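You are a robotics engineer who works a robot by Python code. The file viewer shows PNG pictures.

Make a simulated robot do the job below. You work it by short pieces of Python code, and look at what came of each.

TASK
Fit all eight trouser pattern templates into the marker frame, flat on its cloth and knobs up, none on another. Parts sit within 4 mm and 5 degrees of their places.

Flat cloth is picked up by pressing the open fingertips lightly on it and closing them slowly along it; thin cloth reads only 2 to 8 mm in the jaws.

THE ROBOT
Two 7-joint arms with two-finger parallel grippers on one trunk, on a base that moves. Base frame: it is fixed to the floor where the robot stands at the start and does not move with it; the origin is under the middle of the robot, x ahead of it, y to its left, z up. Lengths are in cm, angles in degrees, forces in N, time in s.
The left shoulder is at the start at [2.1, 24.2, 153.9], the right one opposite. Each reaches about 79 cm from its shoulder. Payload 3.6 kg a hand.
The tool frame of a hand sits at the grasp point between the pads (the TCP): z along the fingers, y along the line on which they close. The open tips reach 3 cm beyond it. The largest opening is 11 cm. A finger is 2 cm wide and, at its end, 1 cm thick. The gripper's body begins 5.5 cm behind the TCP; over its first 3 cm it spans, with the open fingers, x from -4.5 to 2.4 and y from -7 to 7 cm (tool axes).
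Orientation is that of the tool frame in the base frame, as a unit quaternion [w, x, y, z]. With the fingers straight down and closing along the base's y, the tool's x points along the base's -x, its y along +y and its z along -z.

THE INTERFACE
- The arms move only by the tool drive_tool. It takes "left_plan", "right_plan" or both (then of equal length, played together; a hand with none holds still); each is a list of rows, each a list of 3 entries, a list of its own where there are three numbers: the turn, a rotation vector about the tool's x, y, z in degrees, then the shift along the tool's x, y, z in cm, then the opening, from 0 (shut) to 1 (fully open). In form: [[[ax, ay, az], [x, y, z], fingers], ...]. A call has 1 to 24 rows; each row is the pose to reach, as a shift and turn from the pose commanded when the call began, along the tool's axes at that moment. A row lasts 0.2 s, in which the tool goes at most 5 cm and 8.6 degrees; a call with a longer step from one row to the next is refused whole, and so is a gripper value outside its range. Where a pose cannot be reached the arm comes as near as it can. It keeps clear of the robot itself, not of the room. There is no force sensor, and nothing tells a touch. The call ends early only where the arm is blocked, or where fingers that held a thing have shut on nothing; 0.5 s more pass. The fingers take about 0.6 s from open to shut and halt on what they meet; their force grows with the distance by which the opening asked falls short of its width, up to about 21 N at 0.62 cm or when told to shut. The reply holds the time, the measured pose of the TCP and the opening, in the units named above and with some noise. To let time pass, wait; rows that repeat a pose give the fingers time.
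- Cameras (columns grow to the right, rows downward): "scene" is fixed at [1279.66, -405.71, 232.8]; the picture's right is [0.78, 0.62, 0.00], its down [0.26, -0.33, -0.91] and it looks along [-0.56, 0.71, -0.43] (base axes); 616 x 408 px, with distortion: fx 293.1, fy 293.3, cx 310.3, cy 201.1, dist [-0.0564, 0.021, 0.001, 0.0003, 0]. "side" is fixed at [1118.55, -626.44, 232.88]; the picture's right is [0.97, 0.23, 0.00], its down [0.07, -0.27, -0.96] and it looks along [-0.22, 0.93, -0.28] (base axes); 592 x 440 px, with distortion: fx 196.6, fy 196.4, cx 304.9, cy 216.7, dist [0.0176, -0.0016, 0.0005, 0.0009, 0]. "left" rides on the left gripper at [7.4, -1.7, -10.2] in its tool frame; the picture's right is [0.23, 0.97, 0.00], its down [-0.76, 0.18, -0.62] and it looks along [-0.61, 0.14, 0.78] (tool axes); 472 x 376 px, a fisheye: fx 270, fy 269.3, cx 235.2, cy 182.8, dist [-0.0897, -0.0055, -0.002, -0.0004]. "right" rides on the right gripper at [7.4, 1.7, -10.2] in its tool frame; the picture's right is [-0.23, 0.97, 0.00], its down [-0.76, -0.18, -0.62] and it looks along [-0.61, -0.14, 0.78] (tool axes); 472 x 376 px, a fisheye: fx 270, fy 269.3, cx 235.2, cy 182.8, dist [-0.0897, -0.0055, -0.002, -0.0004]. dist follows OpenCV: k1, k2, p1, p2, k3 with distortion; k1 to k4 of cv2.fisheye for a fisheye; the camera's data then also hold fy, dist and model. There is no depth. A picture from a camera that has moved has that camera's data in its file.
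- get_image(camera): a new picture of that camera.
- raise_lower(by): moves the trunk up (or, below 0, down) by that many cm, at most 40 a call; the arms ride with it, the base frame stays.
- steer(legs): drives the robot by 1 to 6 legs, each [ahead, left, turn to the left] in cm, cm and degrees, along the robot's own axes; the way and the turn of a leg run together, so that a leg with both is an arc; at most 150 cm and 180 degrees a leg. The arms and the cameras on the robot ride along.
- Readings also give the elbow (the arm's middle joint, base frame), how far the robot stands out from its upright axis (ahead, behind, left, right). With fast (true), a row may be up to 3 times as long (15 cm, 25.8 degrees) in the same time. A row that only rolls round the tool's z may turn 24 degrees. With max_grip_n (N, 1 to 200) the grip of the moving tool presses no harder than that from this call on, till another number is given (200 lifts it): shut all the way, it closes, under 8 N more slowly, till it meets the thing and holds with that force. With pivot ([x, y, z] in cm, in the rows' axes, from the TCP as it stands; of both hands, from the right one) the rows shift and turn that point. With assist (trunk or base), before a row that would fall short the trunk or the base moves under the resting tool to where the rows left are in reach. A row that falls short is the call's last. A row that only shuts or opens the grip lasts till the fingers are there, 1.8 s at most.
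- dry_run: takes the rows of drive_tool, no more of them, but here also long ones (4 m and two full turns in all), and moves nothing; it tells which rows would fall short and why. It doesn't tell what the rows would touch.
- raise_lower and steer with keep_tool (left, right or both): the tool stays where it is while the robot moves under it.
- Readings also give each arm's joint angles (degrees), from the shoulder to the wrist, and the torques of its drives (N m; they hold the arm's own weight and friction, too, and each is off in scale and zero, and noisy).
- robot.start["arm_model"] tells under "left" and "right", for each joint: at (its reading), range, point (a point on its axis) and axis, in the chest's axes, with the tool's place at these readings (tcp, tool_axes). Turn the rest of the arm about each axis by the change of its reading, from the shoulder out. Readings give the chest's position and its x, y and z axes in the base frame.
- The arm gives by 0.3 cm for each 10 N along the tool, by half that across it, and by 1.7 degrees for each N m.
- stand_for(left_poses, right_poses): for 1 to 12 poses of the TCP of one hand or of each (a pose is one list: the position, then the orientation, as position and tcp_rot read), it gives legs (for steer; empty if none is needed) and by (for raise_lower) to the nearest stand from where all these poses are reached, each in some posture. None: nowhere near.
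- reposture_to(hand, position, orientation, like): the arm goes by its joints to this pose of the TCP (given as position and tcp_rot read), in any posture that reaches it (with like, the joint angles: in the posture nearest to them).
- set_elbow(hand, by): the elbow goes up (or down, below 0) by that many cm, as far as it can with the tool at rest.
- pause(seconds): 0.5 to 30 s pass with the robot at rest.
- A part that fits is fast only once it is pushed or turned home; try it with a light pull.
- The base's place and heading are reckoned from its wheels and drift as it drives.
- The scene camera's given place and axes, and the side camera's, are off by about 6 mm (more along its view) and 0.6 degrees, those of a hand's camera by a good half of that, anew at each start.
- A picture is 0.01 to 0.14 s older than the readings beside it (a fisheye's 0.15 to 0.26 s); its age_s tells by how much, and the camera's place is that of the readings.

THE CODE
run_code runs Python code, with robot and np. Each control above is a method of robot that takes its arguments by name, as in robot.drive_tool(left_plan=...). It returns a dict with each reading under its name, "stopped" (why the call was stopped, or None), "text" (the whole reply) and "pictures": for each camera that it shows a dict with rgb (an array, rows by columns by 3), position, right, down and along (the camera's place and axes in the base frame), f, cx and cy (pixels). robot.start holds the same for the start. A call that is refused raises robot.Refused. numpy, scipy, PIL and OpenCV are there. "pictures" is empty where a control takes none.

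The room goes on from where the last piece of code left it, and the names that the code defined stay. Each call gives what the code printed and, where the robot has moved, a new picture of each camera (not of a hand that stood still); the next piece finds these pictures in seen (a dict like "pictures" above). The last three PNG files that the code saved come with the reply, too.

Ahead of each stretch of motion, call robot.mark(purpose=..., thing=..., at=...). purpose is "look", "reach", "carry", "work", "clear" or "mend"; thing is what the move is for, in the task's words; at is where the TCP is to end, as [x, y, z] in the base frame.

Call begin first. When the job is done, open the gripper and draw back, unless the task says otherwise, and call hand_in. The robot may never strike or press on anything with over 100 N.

Request:
begin()

```text
The code runs in /workdir/runs/start0.
t: 0.0
left_position: [28.13, -4.25, 108.97]
left_tcp_rot: [0.0, 0.0, 1.0, 0.0]
left_gripper_width: 10.98
left_joint angles: [14.8, -4.8, -54.0, 90.5, 55.7, -129.1, 102.2]
left_joint torques: [7.42, -6.25, 1.01, 5.77, -0.02, 0.18, 0.11]
left_elbow: [11.74, 19.42, 124.72]
right_position: [13.36, -57.98, 113.12]
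right_tcp_rot: [0.0, 0.0, 1.0, 0.001]
right_gripper_width: 10.98
right_joint angles: [37.9, 5.6, 98.0, 103.7, 97.3, 125.0, 27.8]
right_joint torques: [7.26, 6.87, -5.54, 4.95, -0.07, -0.12, -0.06]
right_elbow: [20.68, -30.28, 129.69]
trunk travel left (down, up): [-65.2, 11.1]
robot x, y, heading: [0.25, 0.05, -0.0]
stands out: [33.7, 29.7, 30.3, 65.0]
chest position: [0.28, 0.05, 153.84]
chest axes: [[1.0, 0.0, -0.0031], [0.0, 1.0, 0.0002], [0.0031, -0.0002, 1.0]]
at 0 s; pictures: scene, right, left, side
```

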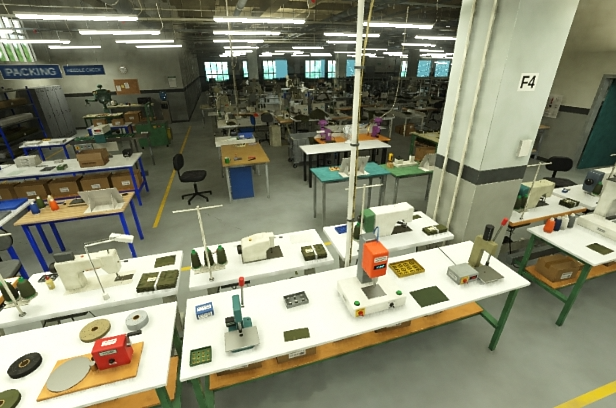

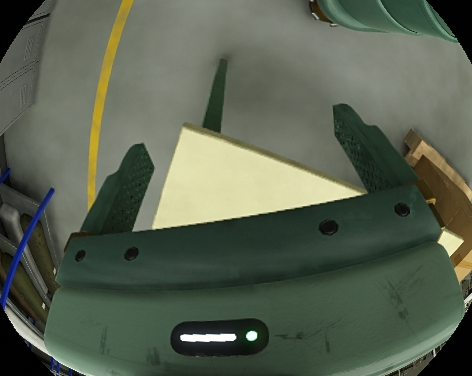

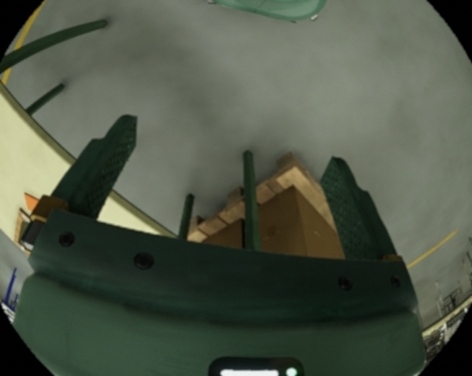

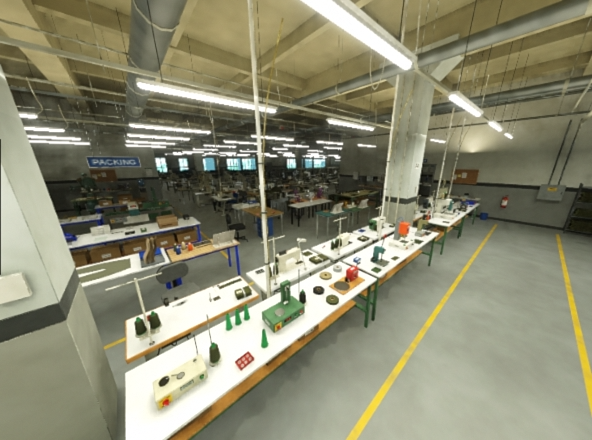

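```python
from PIL import Image
import cv2, json
S=robot.start
print(S.keys())
for k,v in S.items():
    if k not in('pictures','text'): print(k,v)
P=S['pictures']
for k in P: print(k,{a:b for a,b in P[k].items() if a!='rgb'})
def save(a,n,s=1):
    im=Image.fromarray(np.ascontiguousarray(a))
    if s!=1: im=im.resize((int(im.width*s),int(im.height*s)),Image.BICUBIC)
    im.save(n)
save(P['scene']['rgb'][70:160,40:180],'a.png',8)
save(P['side']['rgb'][160:220,50:150],'b.png',10)
save(np.hstack([P['left']['rgb'],P['right']['rgb']]),'c.png',2)
```

```text
dict_keys(['stopped', 'text', 't', 'left_position', 'left_tcp_rot', 'left_gripper_width', 'left_joint angles', 'left_joint torques', 'left_elbow', 'right_position', 'right_tcp_rot', 'right_gripper_width', 'right_joint angles', 'right_joint torques', 'right_elbow', 'trunk travel left (down, up)', 'robot x, y, heading', 'stands out', 'chest position', 'chest axes', 'pictures', 'arm_model'])
stopped None
t 0.0
left_position [28.13, -4.25, 108.97]
left_tcp_rot [0.0, 0.0, 1.0, 0.0]
left_gripper_width 10.98
left_joint angles [14.8, -4.8, -54.0, 90.5, 55.7, -129.1, 102.2]
left_joint torques [7.42, -6.25, 1.01, 5.77, -0.02, 0.18, 0.11]
left_elbow [11.74, 19.42, 124.72]
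right_position [13.36, -57.98, 113.12]
right_tcp_rot [0.0, 0.0, 1.0, 0.001]
right_gripper_width 10.98
right_joint angles [37.9, 5.6, 98.0, 103.7, 97.3, 125.0, 27.8]
right_joint torques [7.26, 6.87, -5.54, 4.95, -0.07, -0.12, -0.06]
right_elbow [20.68, -30.28, 129.69]
trunk travel left (down, up) [-65.2, 11.1]
robot x, y, heading [0.25, 0.05, -0.0]
stands out [33.7, 29.7, 30.3, 65.0]
chest position [0.28, 0.05, 153.84]
chest axes [[1.0, 0.0, -0.0031], [0.0, 1.0, 0.0002], [0.0031, -0.0002, 1.0]]
arm_model {'left': {'at': [14.83, -4.81, -54.01, 90.46, 55.74, -129.13, 102.16], 'range': [[-66.0, 170.0], [-23.0, 147.0], [-147.0, 147.0], [2.0, 144.0], [-164.0, 164.0], [-164.0, 164.0], [-172.0, 172.0]], 'point': [[1.96, 17.4, 0.02], [1.96, 24.2, 0.02], [4.35, 23.42, -9.0], [11.53, 19.23, -29.4], [17.35, 11.54, -30.14], [28.09, -4.24, -25.75], [28.1, -4.23, -31.25]], 'axis': [[0.0, -1.0, 0.0002], [0.9666, 0.0001, 0.2561], [-0.2552, 0.0841, 0.9632], [-0.7948, -0.5856, -0.1595], [-0.5486, 0.8055, -0.224], [-0.8476, 0.1822, 0.4983], [-0.0023, -0.0003, 1.0]], 'slides': [False, False, False, False, False, False, False], 'tcp': [28.13, -4.23, -44.75], 'tool_axes': [[-1.0, 0.0, -0.0023], [0.0, 1.0, 0.0003], [0.0023, 0.0003, -1.0]]}, 'right': {'at': [37.88, 5.63, 98.01, 103.68, 97.34, 124.99, 27.85], 'range': [[-66.0, 170.0], [-23.0, 147.0], [-147.0, 147.0], [2.0, 144.0], [-164.0, 164.0], [-164.0, 164.0], [-172.0, 172.0]], 'point': [[1.96, -17.34, 0.03], [1.96, -24.14, 0.03], [7.69, -25.06, -7.32], [20.54, -30.08, -24.5], [19.3, -39.65, -25.09], [13.25, -57.95, -21.62], [13.27, -57.94, -27.12]], 'axis': [[0.0, -1.0, 0.0002], [-0.7891, -0.0001, -0.6142], [0.6113, -0.0983, -0.7853], [-0.773, 0.1385, -0.6191], [-0.3094, -0.9343, 0.1773], [0.4065, -0.7648, -0.4999], [0.0036, 0.0015, -1.0]],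 'slides': [False, False, False, False, False, False, False], 'tcp': [13.31, -57.92, -40.62], 'tool_axes': [[-1.0, -0.0002, -0.0036], [-0.0002, 1.0, 0.0016], [0.0036, 0.0015, -1.0]]}}
scene {'position': array([1279.66, -405.71,  232.8 ]), 'right': array([0.7839, 0.6209, 0.    ]), 'down': array([ 0.264 , -0.3333, -0.9051]), 'along': array([-0.562 ,  0.7095, -0.4252]), 'f': 293.1, 'cx': 310.3, 'cy': 201.1, 'fy': 293.3, 'dist': array([-0.0564,  0.021 ,  0.001 ,  0.0003,  0.    ]), 'model': 'radial', 'age_s': 0.075}
right {'position': array([  6.03, -56.31, 123.51]), 'right': array([0.2269, 0.9739, 0.002 ]), 'down': array([ 0.7606, -0.1785,  0.6242]), 'along': array([ 0.6082, -0.1401, -0.7813]), 'f': 270.0, 'cx': 235.2, 'cy': 182.8, 'fy': 269.3, 'dist': array([-0.0897, -0.0055, -0.002 , -0.0004]), 'model': 'fisheye', 'age_s': 0.193}
left {'position': array([ 20.76,  -5.99, 119.29]), 'right': array([-0.2279,  0.9736,  0.002 ]), 'down': array([0.762 , 0.1771, 0.6229]), 'along': array([ 0.6062,  0.1434, -0.7823]), 'f': 270.0, 'cx': 235.2, 'cy': 182.8, 'fy': 269.3, 'dist': array([-0.0897, -0.0055, -0.002 , -0.0004]), 'model': 'fisheye', 'age_s': 0.236}
side {'position': array([1118.55, -626.44,  232.88]), 'right': array([0.9724, 0.2334, 0.    ]), 'down': array([ 0.0653, -0.2721, -0.9601]), 'along': array([-0.2241,  0.9335, -0.2798]), 'f': 196.6, 'cx': 304.9, 'cy': 216.7, 'fy': 196.4, 'dist': array([ 0.0176, -0.0016,  0.0005,  0.0009,  0.    ]), 'model': 'radial', 'age_s': 0.111}
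at 0 s; pictures: a.png, b.png, c.png
```

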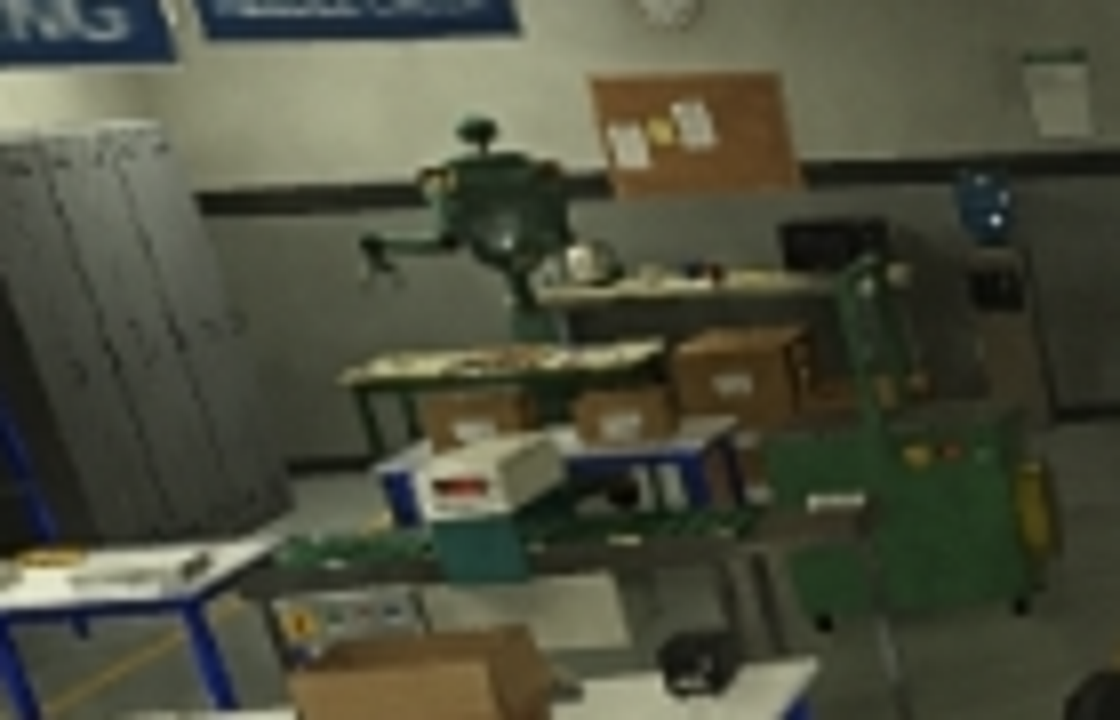

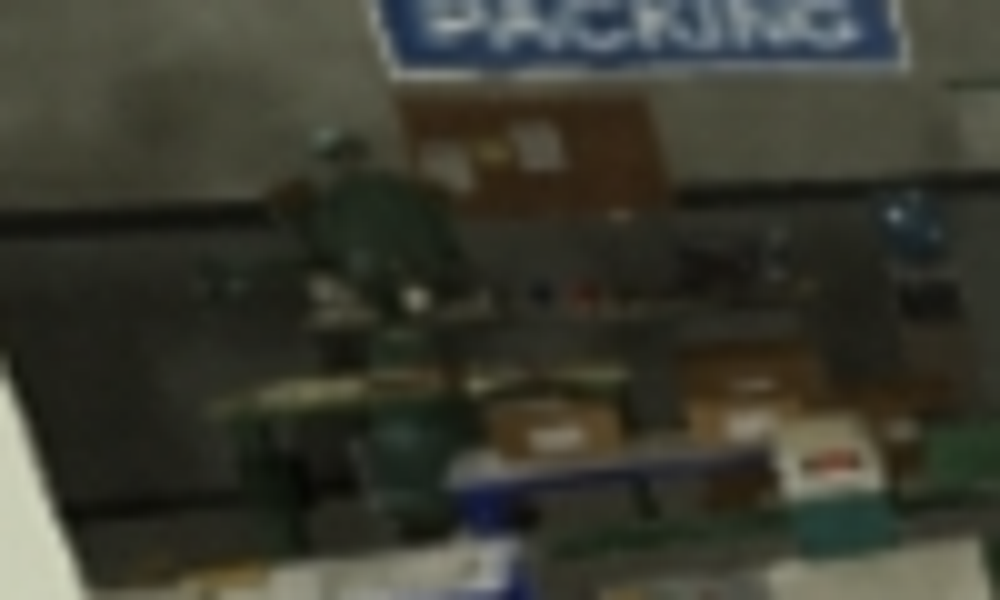

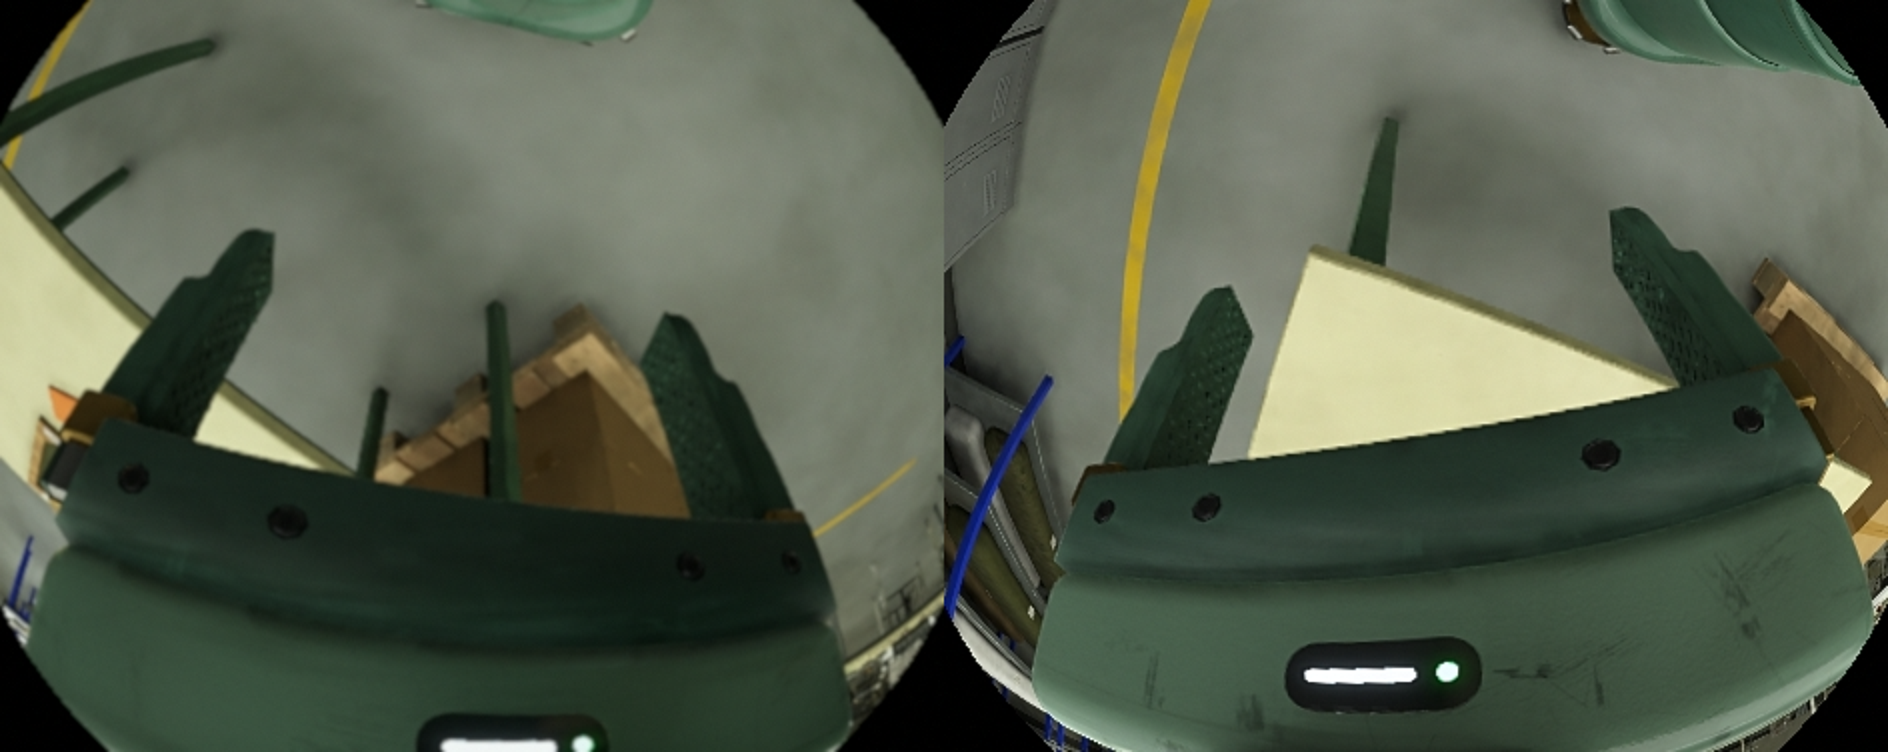

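```python
from scipy.spatial.transform import Rotation as Rot
def Kof(p): return np.array([[p['f'],0,p['cx']],[0,p['fy'],p['cy']],[0,0,1.]])
def Rof(p): return np.array([p['right'],p['down'],p['along']],float)
def rays(p,uv):
    uv=np.array(uv,float).reshape(-1,1,2)
    if p['model']=='fisheye':
        xd=(uv[:,0,0]-p['cx'])/p['f']; yd=(uv[:,0,1]-p['cy'])/p['fy']
        rd=np.hypot(xd,yd)+1e-12; k=p['dist']; th=rd.copy()
        for i in range(20):
            t2=th*th
            f=th*(1+k[0]*t2+k[1]*t2**2+k[2]*t2**3+k[3]*t2**4)-rd
            d=1+3*k[0]*t2+5*k[1]*t2**2+7*k[2]*t2**3+9*k[3]*t2**4
            th=th-f/d
        c=np.stack([np.sin(th)*xd/rd,np.sin(th)*yd/rd,np.cos(th)],1)
    else:
        n=cv2.undistortPoints(uv,Kof(p),np.array(p['dist'])).reshape(-1,2)
        c=np.c_[n,np.ones(len(n))]; c/=np.linalg.norm(c,axis=1)[:,None]
    return c@Rof(p)
def onz(p,uv,z):
    d=rays(p,uv); o=np.array(p['position'])
    return o+d*((z-o[2])/d[:,2])[:,None]
def proj(p,X):
    X=np.array(X,float).reshape(-1,3)
    c=(X-np.array(p['position']))@Rof(p).T
    if p['model']=='fisheye':
        r=np.hypot(c[:,0],c[:,1])+1e-12; th=np.arctan2(r,c[:,2]); k=p['dist']; t2=th*th
        td=th*(1+k[0]*t2+k[1]*t2**2+k[2]*t2**3+k[3]*t2**4)
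        td=np.where(th>1.25,10,td)
        return np.stack([p['cx']+p['f']*td*c[:,0]/r,p['cy']+p['fy']*td*c[:,1]/r],1)
    return cv2.projectPoints(c,np.zeros(3),np.zeros(3),Kof(p),np.array(p['dist']))[0].reshape(-1,2)
def tri(obs):
    A=np.zeros((3,3));b=np.zeros(3)
    for p,uv in obs:
        d=rays(p,uv)[0]; M=np.eye(3)-np.outer(d,d); A+=M; b+=M@np.array(p['position'])
    X=np.linalg.solve(A,b)
    return X,[np.round(proj(p,X)[0]-uv,1) for p,uv in obs]
np.set_printoptions(precision=2,suppress=True,linewidth=160)
print(onz(P['right'],[(223,59)],0))
print(onz(P['left'],[(105,22),(62,86),(247,152),(190,195),(289,152)],0))
for z in (70,75,80,85,90):
    print(z,onz(P['right'],[(183,126),(360,194),(153,228),(462,240)],z)[:,:2].ravel(),onz(P['left'],[(0,86),(66,171),(110,197),(165,236),(25,193)],z)[:,:2].ravel())
print(tri([(P['right'],(183,126)),(P['scene'],(40+385/8-.5,70+355/8-.5))]))
print(proj(P['scene'],[S['right_position'],S['left_position']]))
```

```text
[[ 29.76 -67.34   0.  ]]
[[ 32.19 -66.35   0.  ]
 [ 68.52 -91.97   0.  ]
 [ 91.79  17.18   0.  ]
 [128.31  -8.14   0.  ]
 [ 86.43  38.83   0.  ]]
70 [ 29.14 -73.57  60.07 -31.46  59.43 -94.93 117.32  49.39] [ 39.64 -70.54  65.38 -42.82  71.41 -28.8   83.03 -12.42  79.7  -66.36]
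75 [ 26.98 -71.96  55.02 -33.78  54.44 -91.32 106.92  39.52] [ 37.72 -63.99  60.86 -39.09  66.27 -26.48  76.72 -11.77  73.72 -60.23]
80 [ 24.82 -70.35  49.97 -36.1   49.45 -87.71  96.53  29.64] [ 35.81 -57.45  56.33 -35.35  61.13 -24.17  70.4  -11.11  67.74 -54.11]
85 [ 22.66 -68.73  44.92 -38.43  44.46 -84.1   86.13  19.76] [ 33.89 -50.9   51.8  -31.62  55.99 -21.86  64.08 -10.46  61.76 -47.99]
90 [ 20.5  -67.12  39.87 -40.75  39.47 -80.49  75.73   9.89] [ 31.98 -44.35  47.28 -27.88  50.86 -19.54  57.77  -9.81  55.78 -41.86]
(array([ 21.7 , -74.56,  84.63]), [array([-33.2,   2.7]), array([2. , 0.1])])
[[ 91.67 104.99]
 [109.98 104.8 ]]
at 0 s; pictures: none, as the robot has not moved
```

```python
def ortho(p,z,c,ang,w,h,s):
    # image up = direction ang, image left = ang+90; c centre; s px/cm
    a=np.radians(ang); n=np.array([np.cos(a),np.sin(a)]); u=np.array([-n[1],n[0]])
    W,H=int(w*s),int(h*s)
    jj,ii=np.meshgrid(np.arange(W),np.arange(H))
    XY=np.array(c)+((H/2-ii)/s)[...,None]*n+((W/2-jj)/s)[...,None]*u
    uv=proj(p,np.c_[XY.reshape(-1,2),np.full(W*H,z)]).reshape(H,W,2).astype(np.float32)
    return cv2.remap(p['rgb'],uv[...,0],uv[...,1],cv2.INTER_CUBIC)
save(np.hstack([ortho(P[k],83,(70,-30),-36.3,150,110,5) for k in('left','right')]),'a.png')
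ims=[robot.get_image(camera='scene')['pictures']['scene']['rgb'].astype(float) for i in range(8)]
save(np.mean(ims,0).astype(np.uint8)[100:130,78:130],'b.png',24)
def qdown(yaw):
    q=(Rot.from_euler('z',yaw,degrees=True)*Rot.from_quat([0,1,0,0])).as_quat(); return [q[3],q[0],q[1],q[2]]
n=np.array([.806,-.592]);u=np.array([.592,.806])
for d in (75,90,105):
    p=n*d+u*16
    r=robot.stand_for(left_poses=[[*(p+u*10),86,*qdown(-36.3)]],right_poses=[[*(p-u*10),86,*qdown(-36.3)]])
    print(d,r['text'])
```

```text
75 legs: [[22.5, -22.5, 0.0]]
by: -50.0
90 legs: [[37.5, -22.5, 0.0], [0.0, 0.0, -15.0]]
by: -40.0
105 legs: [[112.5, -60.0, 0.0]]
by: -30.0
at 0 s; pictures: scene, side, a.png, b.png
```

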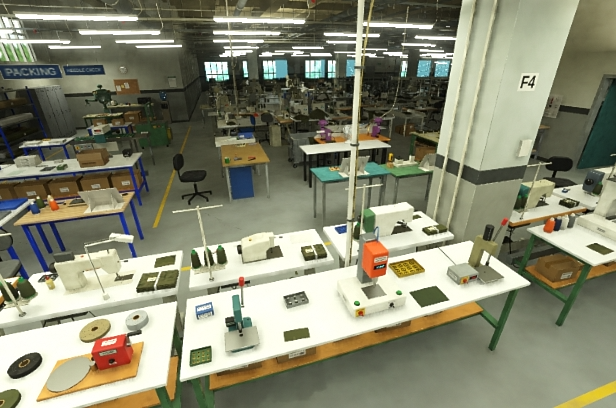

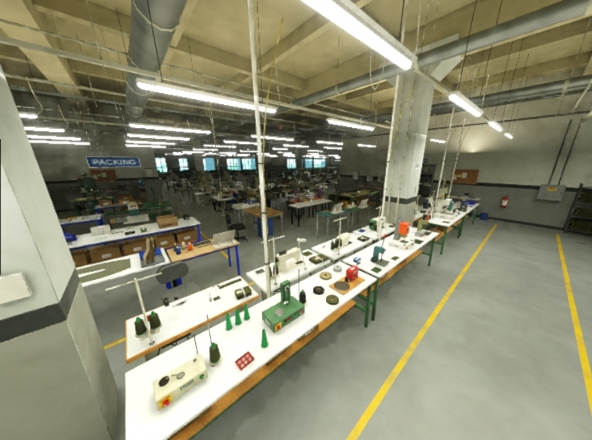

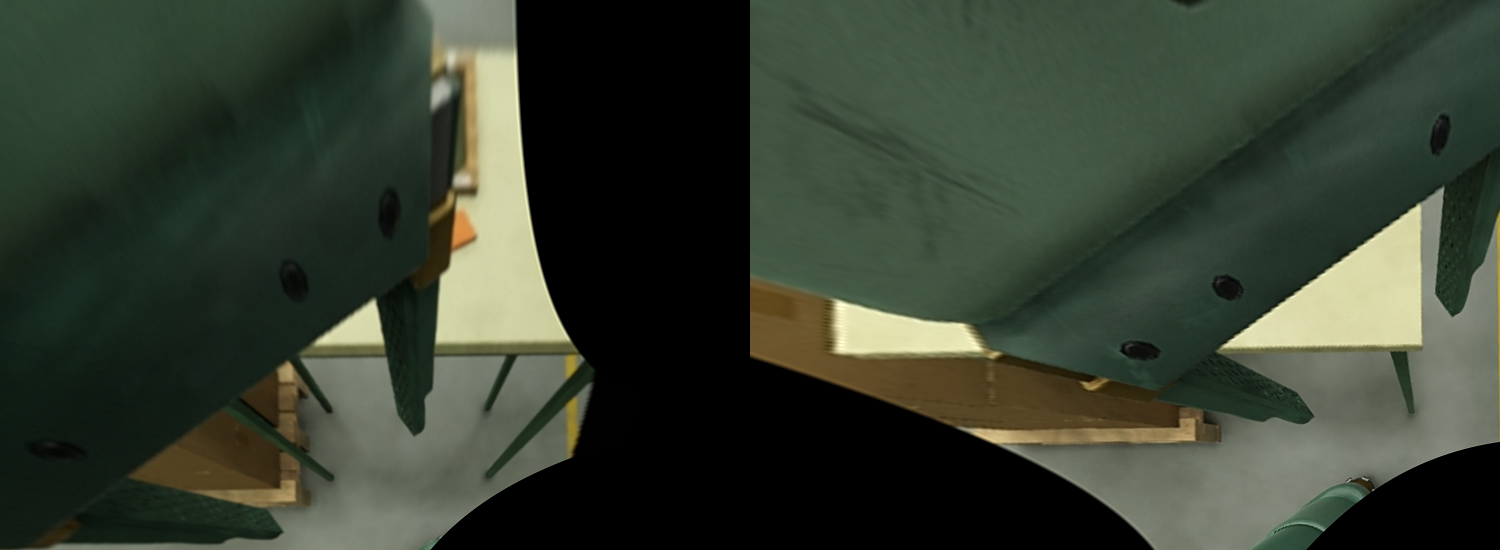

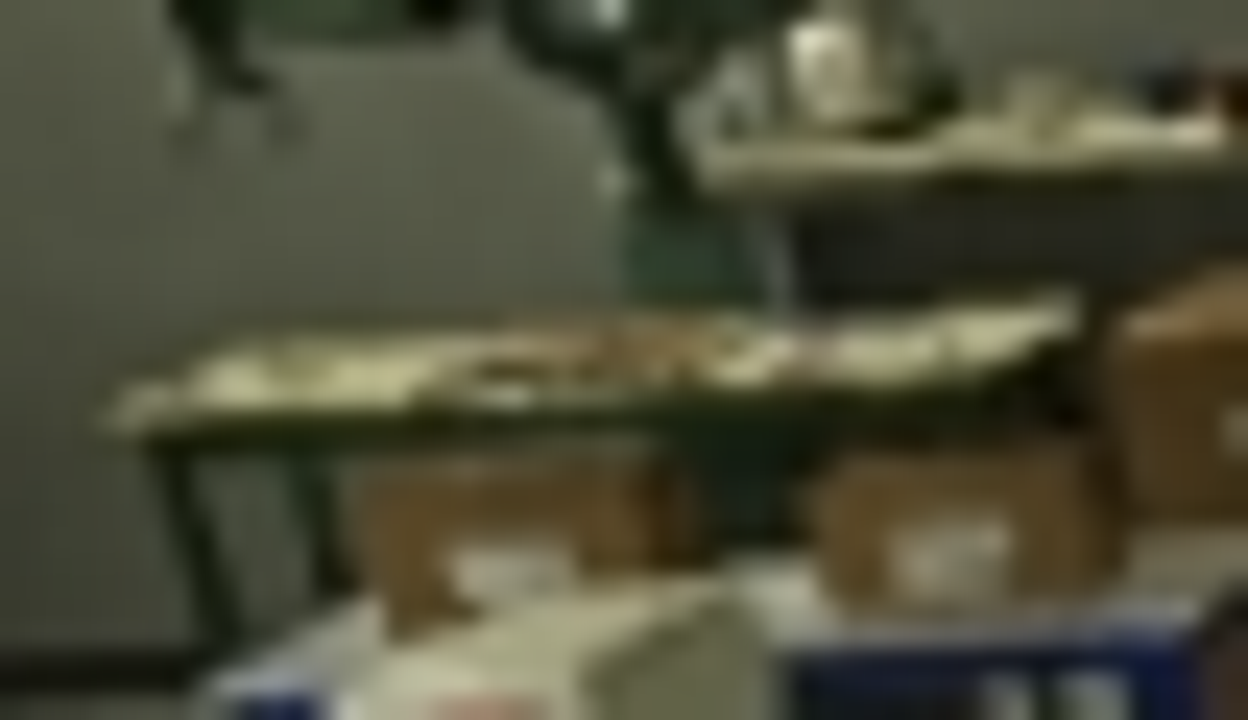

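```python
save(np.hstack([ortho(P[k],0,(100,-80),-36.3,500,500,1.5) for k in('left','right')]),'a.png')
sc=np.mean([robot.get_image(camera='scene')['pictures']['scene']['rgb'].astype(float) for i in range(16)],0)
sd=np.mean([robot.get_image(camera='side')['pictures']['side']['rgb'].astype(float) for i in range(16)],0)
def gam(a,g=0.7): return (255*(a/255)**g).astype(np.uint8)
def NU(nn,uu,z=0): return [*(n*nn+u*uu),z]
def overlay(img,p,box,s,name):
    x0,y0,x1,y1=box
    im=cv2.resize(gam(img)[y0:y1,x0:x1],None,fx=s,fy=s,interpolation=cv2.INTER_LANCZOS4)
    def pl(pts,c):
        q=(proj(p,pts)-[x0,y0]+.5)*s
        cv2.polylines(im,[q.astype(np.int32)],True,c,1)
    pl([NU(60,-42,83),NU(60,76,83),NU(119,76,83),NU(119,-42,83)],(255,0,0))
    pl([NU(60,-42,0),NU(60,76,0),NU(119,76,0),NU(119,-42,0)],(255,0,0))
    pl([NU(125,-100,0),NU(125,60,0),NU(200,60,0),NU(200,-100,0)],(0,255,255))
    save(im,name)
overlay(sc,P['scene'],(0,70,180,190),8,'b.png')
overlay(sd,P['side'],(30,160,170,250),10,'c.png')
```

```text
at 0 s; pictures: a.png, b.png, c.png
```

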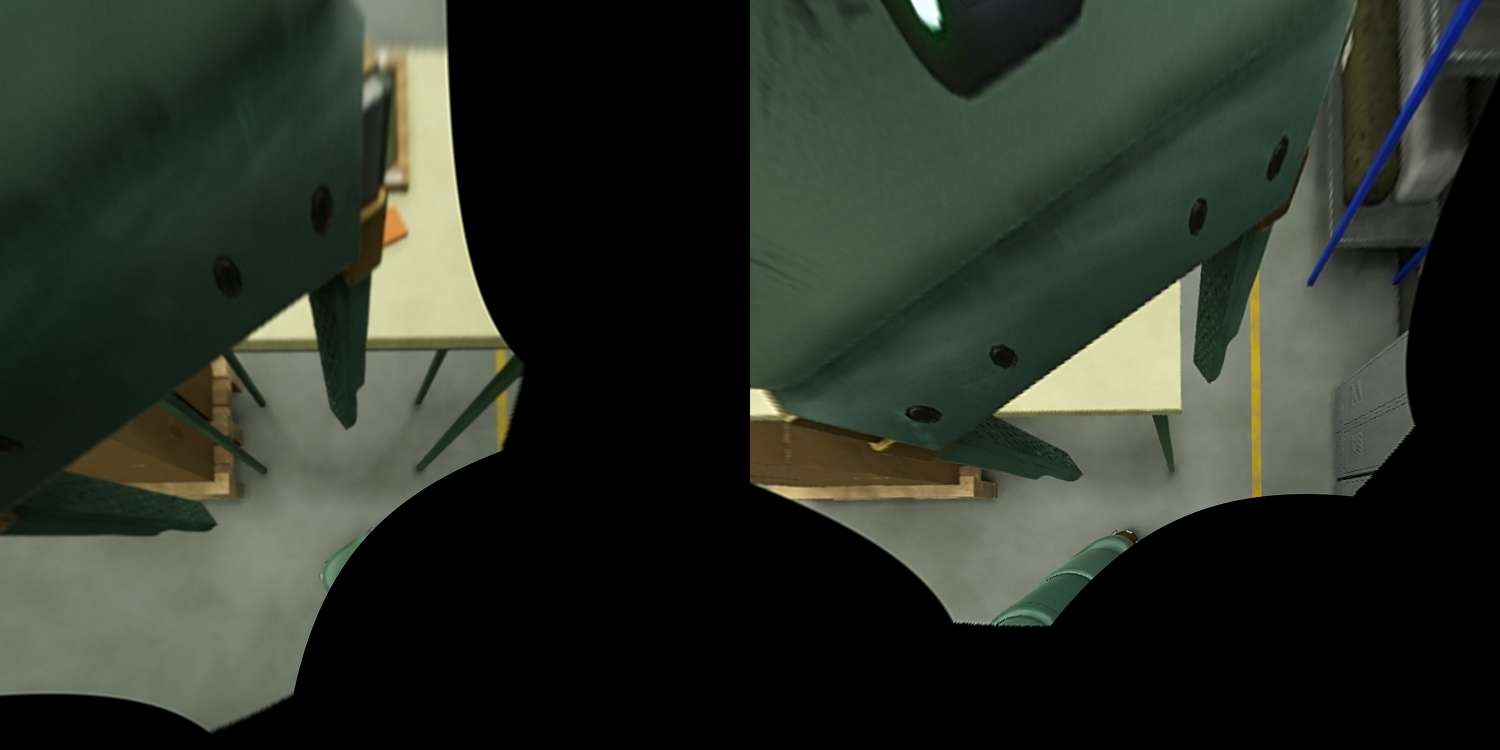

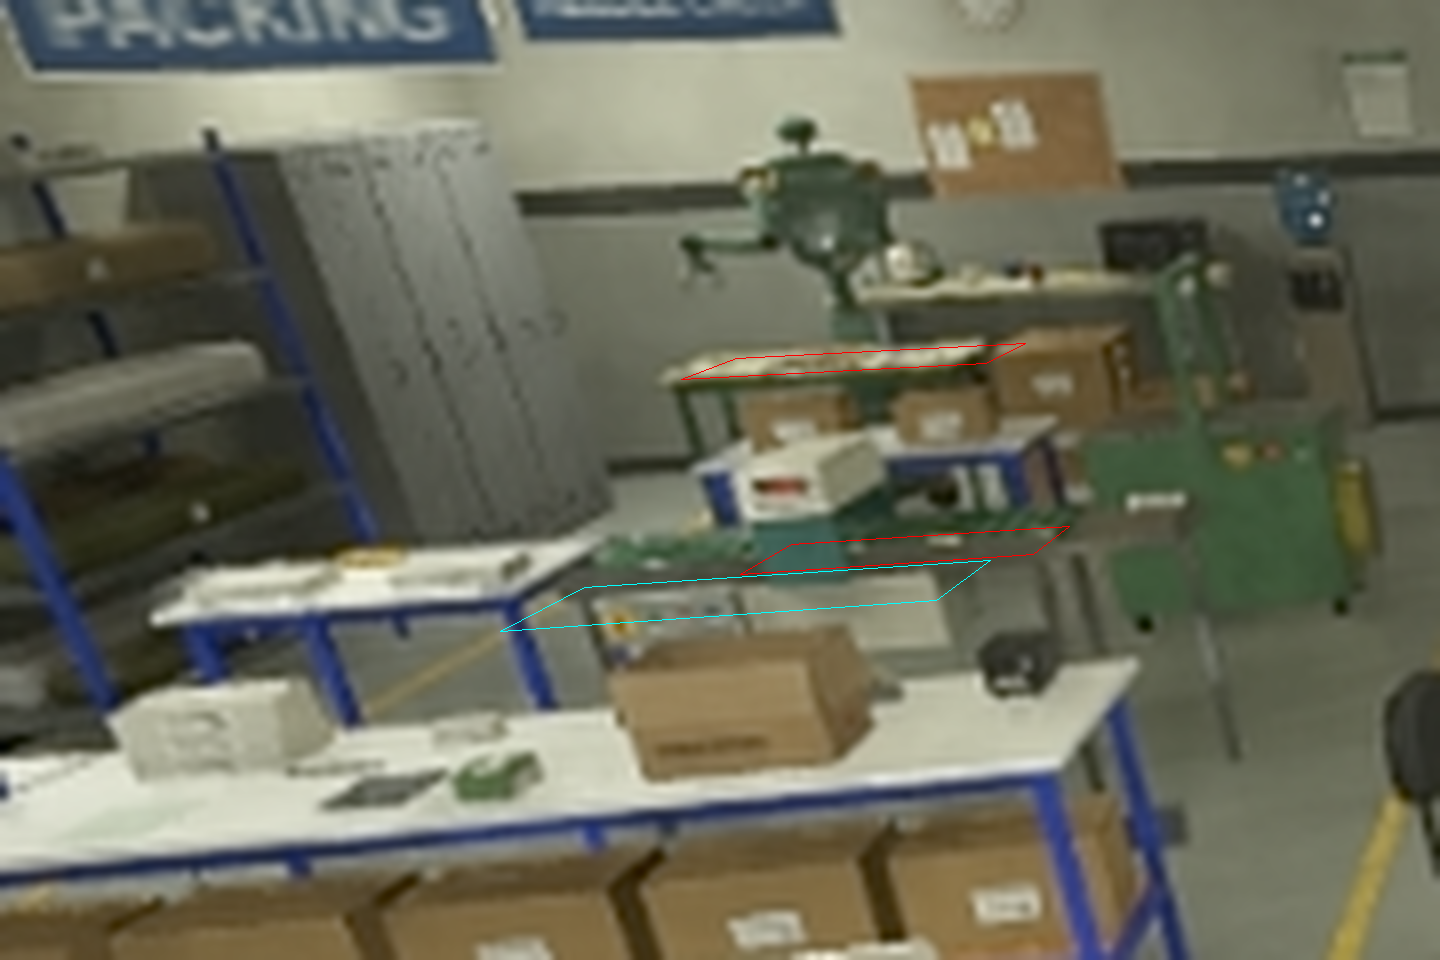

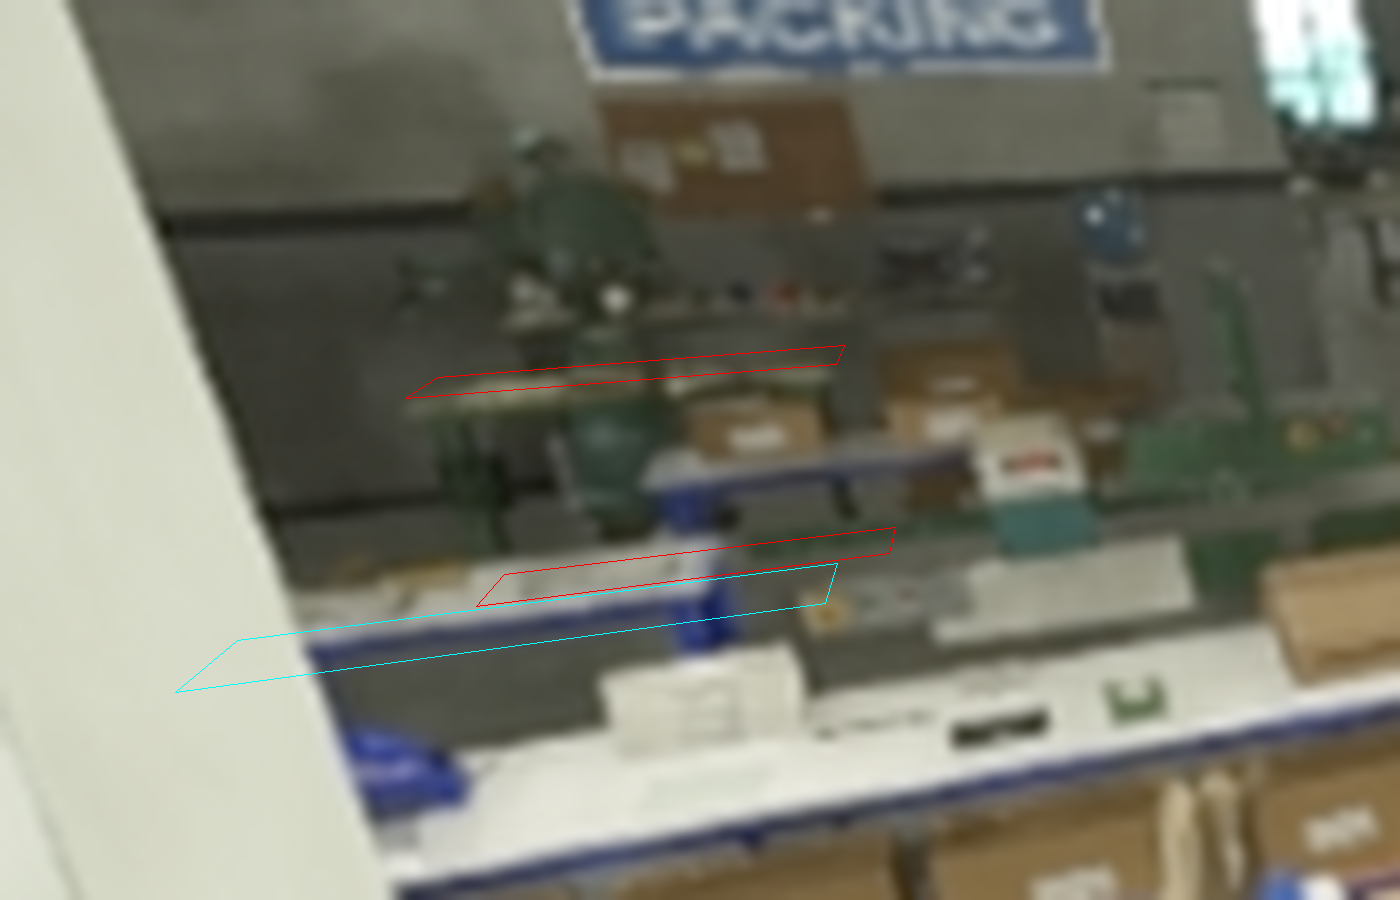

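```python
def scp(x,y): return ((x+27)/8-.5,70+(y+2)/8-.5)
def sdp(x,y): return (30+(x+5)/10-.5,160+(y-14)/10-.5)
def nu(X): X=np.atleast_2d(X); return np.c_[X[:,:2]@n,X[:,:2]@u,X[:,2:]]
for nm,a,b in [('own',(657,379),(403,411)),('blue',(693,468),(643,483)),('label1',(793,430),(757,437)),('label2',(940,423),(950,425)),('red',(780,486),(1033,462)),('tbl2',(517,592),(705,575))]:
    X,e=tri([(P['scene'],scp(*a)),(P['side'],sdp(*b))]); print(nm,nu(X),e)
for z in (70,75,80,85): print(z,nu(onz(P['scene'],[scp(693,468),scp(1025,445),scp(1057,420),scp(590,535),scp(517,592)],z)).ravel())
print(nu(onz(P['right'],[(52,188),(35,102),(0,135)],0)))
```

```text
own [[114.68 -42.37  82.44]] [array([ 0.1, -0.2]), array([-0.1,  0.2])]
blue [[300.1   36.22  75.31]] [array([ 0. , -0.3]), array([-0.1,  0.3])]
label1 [[279.05  64.15  83.8 ]] [array([-0. , -0.4]), array([-0. ,  0.4])]
label2 [[282.   114.82  82.86]] [array([ 0.1, -0.2]), array([-0.1,  0.1])]
red [[504.89 140.06 102.51]] [array([-0.1, -0.6]), array([0. , 0.4])]
tbl2 [[511.71  68.68  80.56]] [array([-0.3, -1.3]), array([0.2, 1.1])]
70 [273.32  25.    70.   266.21 137.03  70.   209.93 134.59  70.   392.43  37.7   70.   475.03  50.8   70.  ]
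75 [303.98  37.46  75.   297.09 146.05  75.   242.54 143.68  75.   419.43  49.77  75.   499.49  62.46  75.  ]
80 [334.64  49.91  80.   327.97 155.06  80.   275.14 152.77  80.   446.43  61.83  80.   523.96  74.13  80.  ]
85 [365.3   62.37  85.   358.85 164.07  85.   307.75 161.86  85.   473.43  73.9   85.   548.42  85.79  85.  ]
[[ 187.93 -128.55    0.  ]
 [ 118.22 -144.44   -0.  ]
 [ 157.19 -193.19    0.  ]]
at 0 s; pictures: none, as the robot has not moved
```

```python
def leg(fr,to):
    th=np.radians((to[2]-fr[2]+180)%360-180); a=-np.radians(fr[2])-th/2
    d=np.array(to[:2])-np.array(fr[:2]); k=1 if abs(th)<1e-6 else (th/2)/np.sin(th/2)
    return [float(k*(np.cos(a)*d[0]-np.sin(a)*d[1])),float(k*(np.sin(a)*d[0]+np.cos(a)*d[1])),float(np.degrees(th))]
p0=S['robot x, y, heading']; p1=[*NU(38,-88)[:2],53.7]; p2=[*NU(135,-88)[:2],53.7]
robot.mark(purpose='reach',thing='trouser pattern templates, from the marker frame side of the table',at=NU(122,21,109))
r=robot.steer(legs=[leg(p0,p1),leg(p1,p2)])
print(p2);print(r['text'])
```

```text
[np.float64(56.714000000000006), np.float64(-150.848), 53.7]
t: 16.4
left_position: [74.6, -129.75, 109.01]
left_tcp_rot: [-0.002, -0.445, 0.896, 0.0]
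left_gripper_width: 10.98
left_joint angles: [18.8, -2.2, -58.9, 90.5, 60.5, -127.5, 106.2]
left_joint torques: [7.9, -5.68, 1.7, 5.49, -0.05, 0.17, 0.1]
left_elbow: [46.01, -126.31, 125.23]
right_position: [108.38, -173.87, 113.13]
right_tcp_rot: [-0.001, -0.446, 0.895, 0.002]
right_gripper_width: 10.98
right_joint angles: [37.9, 5.6, 98.0, 103.8, 97.2, 125.1, 27.7]
right_joint torques: [7.29, 7.28, -5.45, 4.83, -0.05, -0.08, -0.05]
right_elbow: [90.84, -151.37, 129.32]
trunk travel left (down, up): [-65.2, 11.1]
robot x, y, heading: [54.1, -149.02, 52.9]
stands out: [33.7, 31.5, 30.3, 65.0]
chest position: [54.31, -149.45, 153.98]
chest axes: [[0.6039, 0.797, -0.0031], [-0.797, 0.6039, 0.001], [0.0027, 0.0019, 1.0]]
cut short: leg 1
at 16 s; pictures: scene, right, left, side
```

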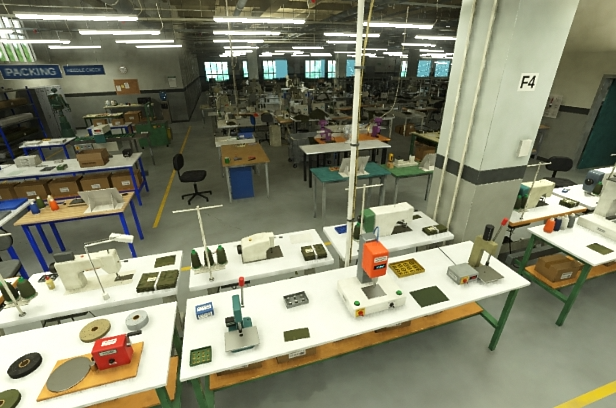

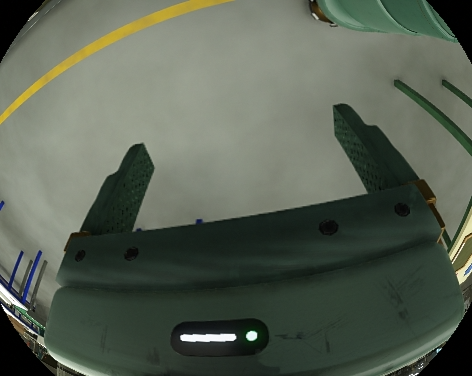

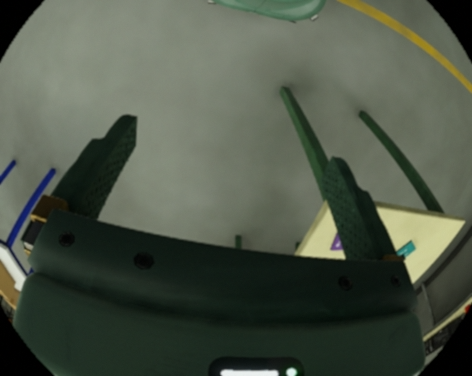

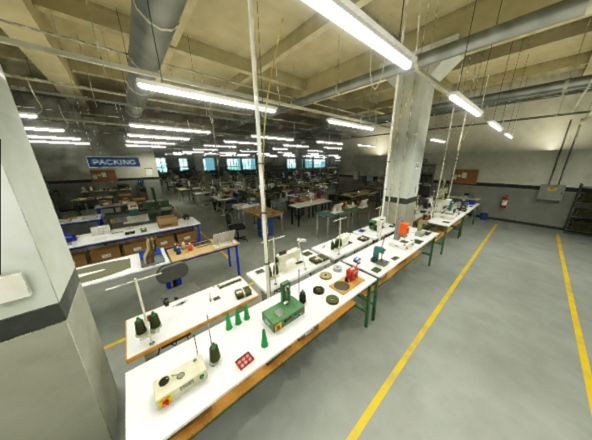

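```python
print({k:v for k,v in r.items() if k not in('pictures','text') and not k.startswith(('left','right'))})
P1=dict(seen)
save(np.hstack([ortho(P1[k],0,NU(150,0)[:2],-36.3,375,375,2) for k in('left','right')]),'a.png')
save(np.hstack([ortho(P1[k],82.5,NU(90,17)[:2],-36.3,150,110,5) for k in('left','right')]),'b.png')
save(gam(P1['scene']['rgb'].astype(float))[70:170,0:150],'c.png',8)
print(nu(onz(P1['left'],[(284,88),(362,113),(53,170),(14,161)],0)))
print(nu(onz(P1['right'],[(396,82),(444,82),(199,221),(139,229)],0)))
```

```text
{'stopped': None, 't': 16.4, 'trunk travel left (down, up)': [-65.2, 11.1], 'robot x, y, heading': [54.1, -149.02, 52.9], 'stands out': [33.7, 31.5, 30.3, 65.0], 'chest position': [54.31, -149.45, 153.98], 'chest axes': [[0.6039, 0.797, -0.0031], [-0.797, 0.6039, 0.001], [0.0027, 0.0019, 1.0]], 'cut short': 'leg 1'}
[[107.73 -35.27   0.  ]
 [ 62.85 -35.1   -0.  ]
 [241.73  40.31   0.  ]
 [288.98  39.99  -0.  ]]
[[109.07 -35.31  -0.  ]
 [ 64.04 -35.12   0.  ]
 [243.25  38.05   0.  ]
 [290.67  37.08   0.  ]]
at 16 s; pictures: a.png, b.png, c.png
```

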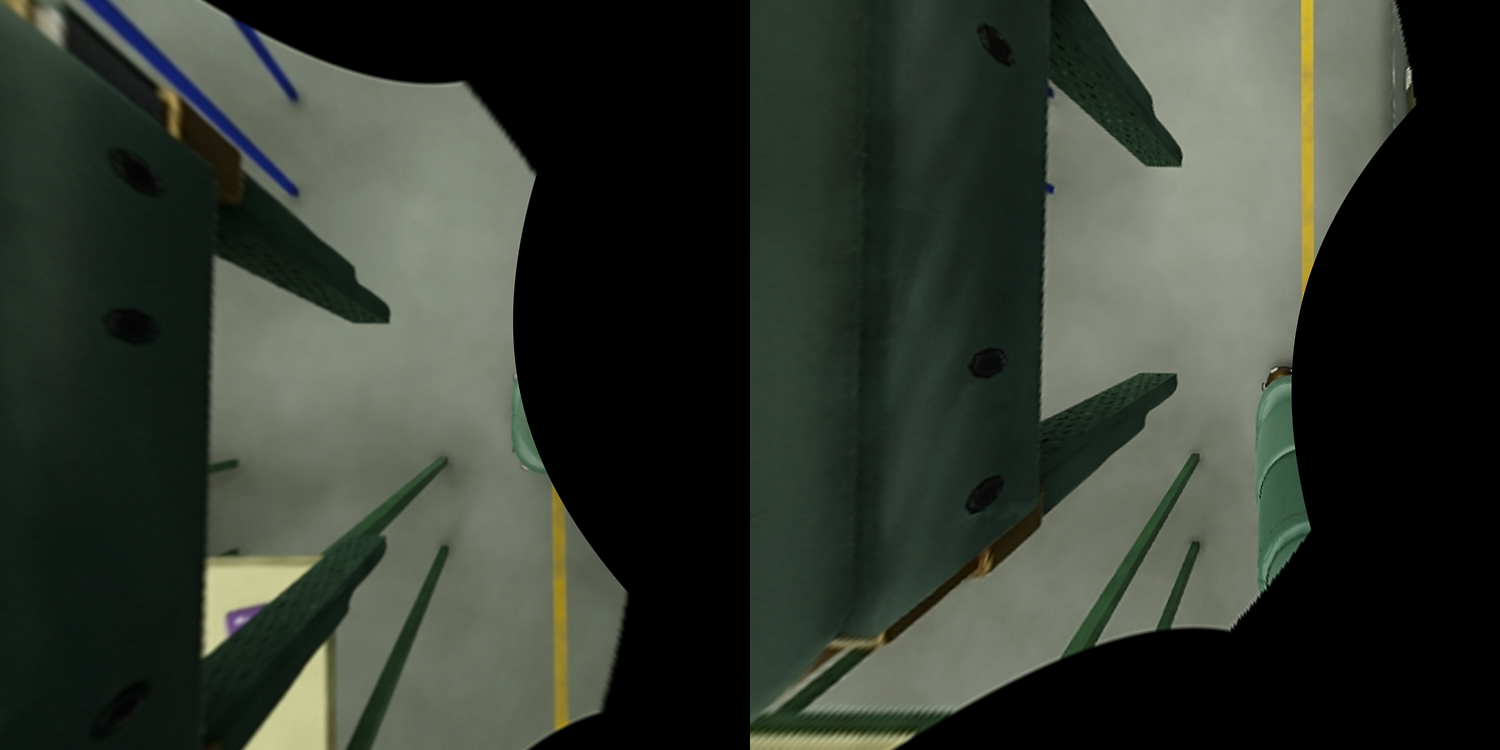

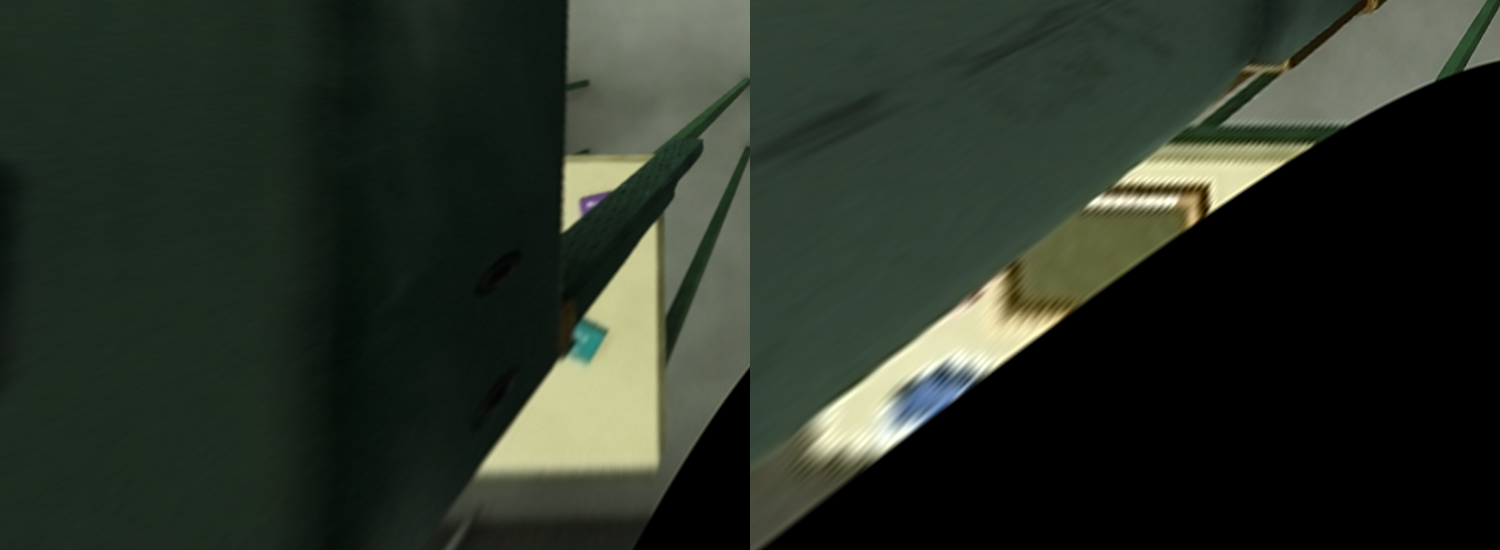

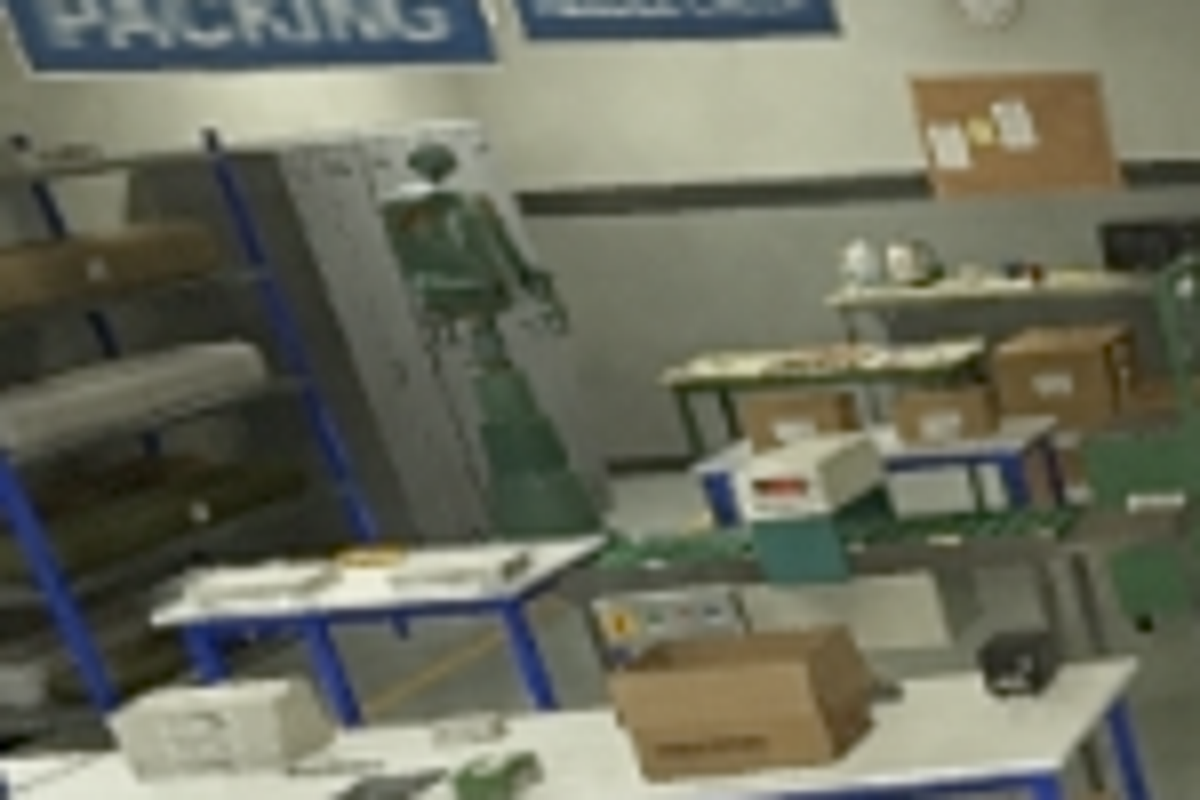

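```python
p=P['right']; pts=[(322,22),(345,29),(375,31),(400,33),(425,35),(455,41)]
d=rays(p,pts); o=p['position']
for y in (0,-10): print(o+d*((y-o[1])/d[:,1])[:,None])
sc=np.mean([robot.get_image(camera='scene')['pictures']['scene']['rgb'].astype(float) for i in range(16)],0)
x0,y0,s=35,82,18
im=cv2.resize(gam(sc)[y0:y0+60,x0:x0+55],None,fx=s,fy=s,interpolation=cv2.INTER_LANCZOS4)
b=np.array([54.1,-149.0])
for dx in (-20,0,10,20,30):
    q=(proj(P['scene'],[[*(b+u*dx),z] for z in (20,170)])-[x0+27/8,y0+2/8]+.5)*s
    cv2.polylines(im,[q.astype(np.int32)],False,(255,0,0) if dx==0 else (255,255,0),1)
for z in (40,60,80,100,120,140,154):
    q=(proj(P['scene'],[[*(b+u*dx),z] for dx in (-30,30)])-[x0+27/8,y0+2/8]+.5)*s
    cv2.polylines(im,[q.astype(np.int32)],False,(0,255,255),1); cv2.putText(im,str(z),tuple(q[1].astype(int)),0,.6,(0,255,255),1)
save(im,'a.png'); save(P['right']['rgb'][0:70,290:472],'b.png',6)
```

```text
[[ 23.68  -0.   -55.94]
 [ 24.22   0.   -14.63]
 [ 20.09   0.    21.61]
 [ 17.16   0.    42.52]
 [ 14.25  -0.    58.82]
 [ 11.61   0.    74.77]]
[[ 20.54 -10.   -24.08]
 [ 20.99 -10.     9.9 ]
 [ 17.59 -10.    39.71]
 [ 15.19 -10.    56.9 ]
 [ 12.79 -10.    70.31]
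 [ 10.62 -10.    83.42]]
at 16 s; pictures: a.png, b.png
```

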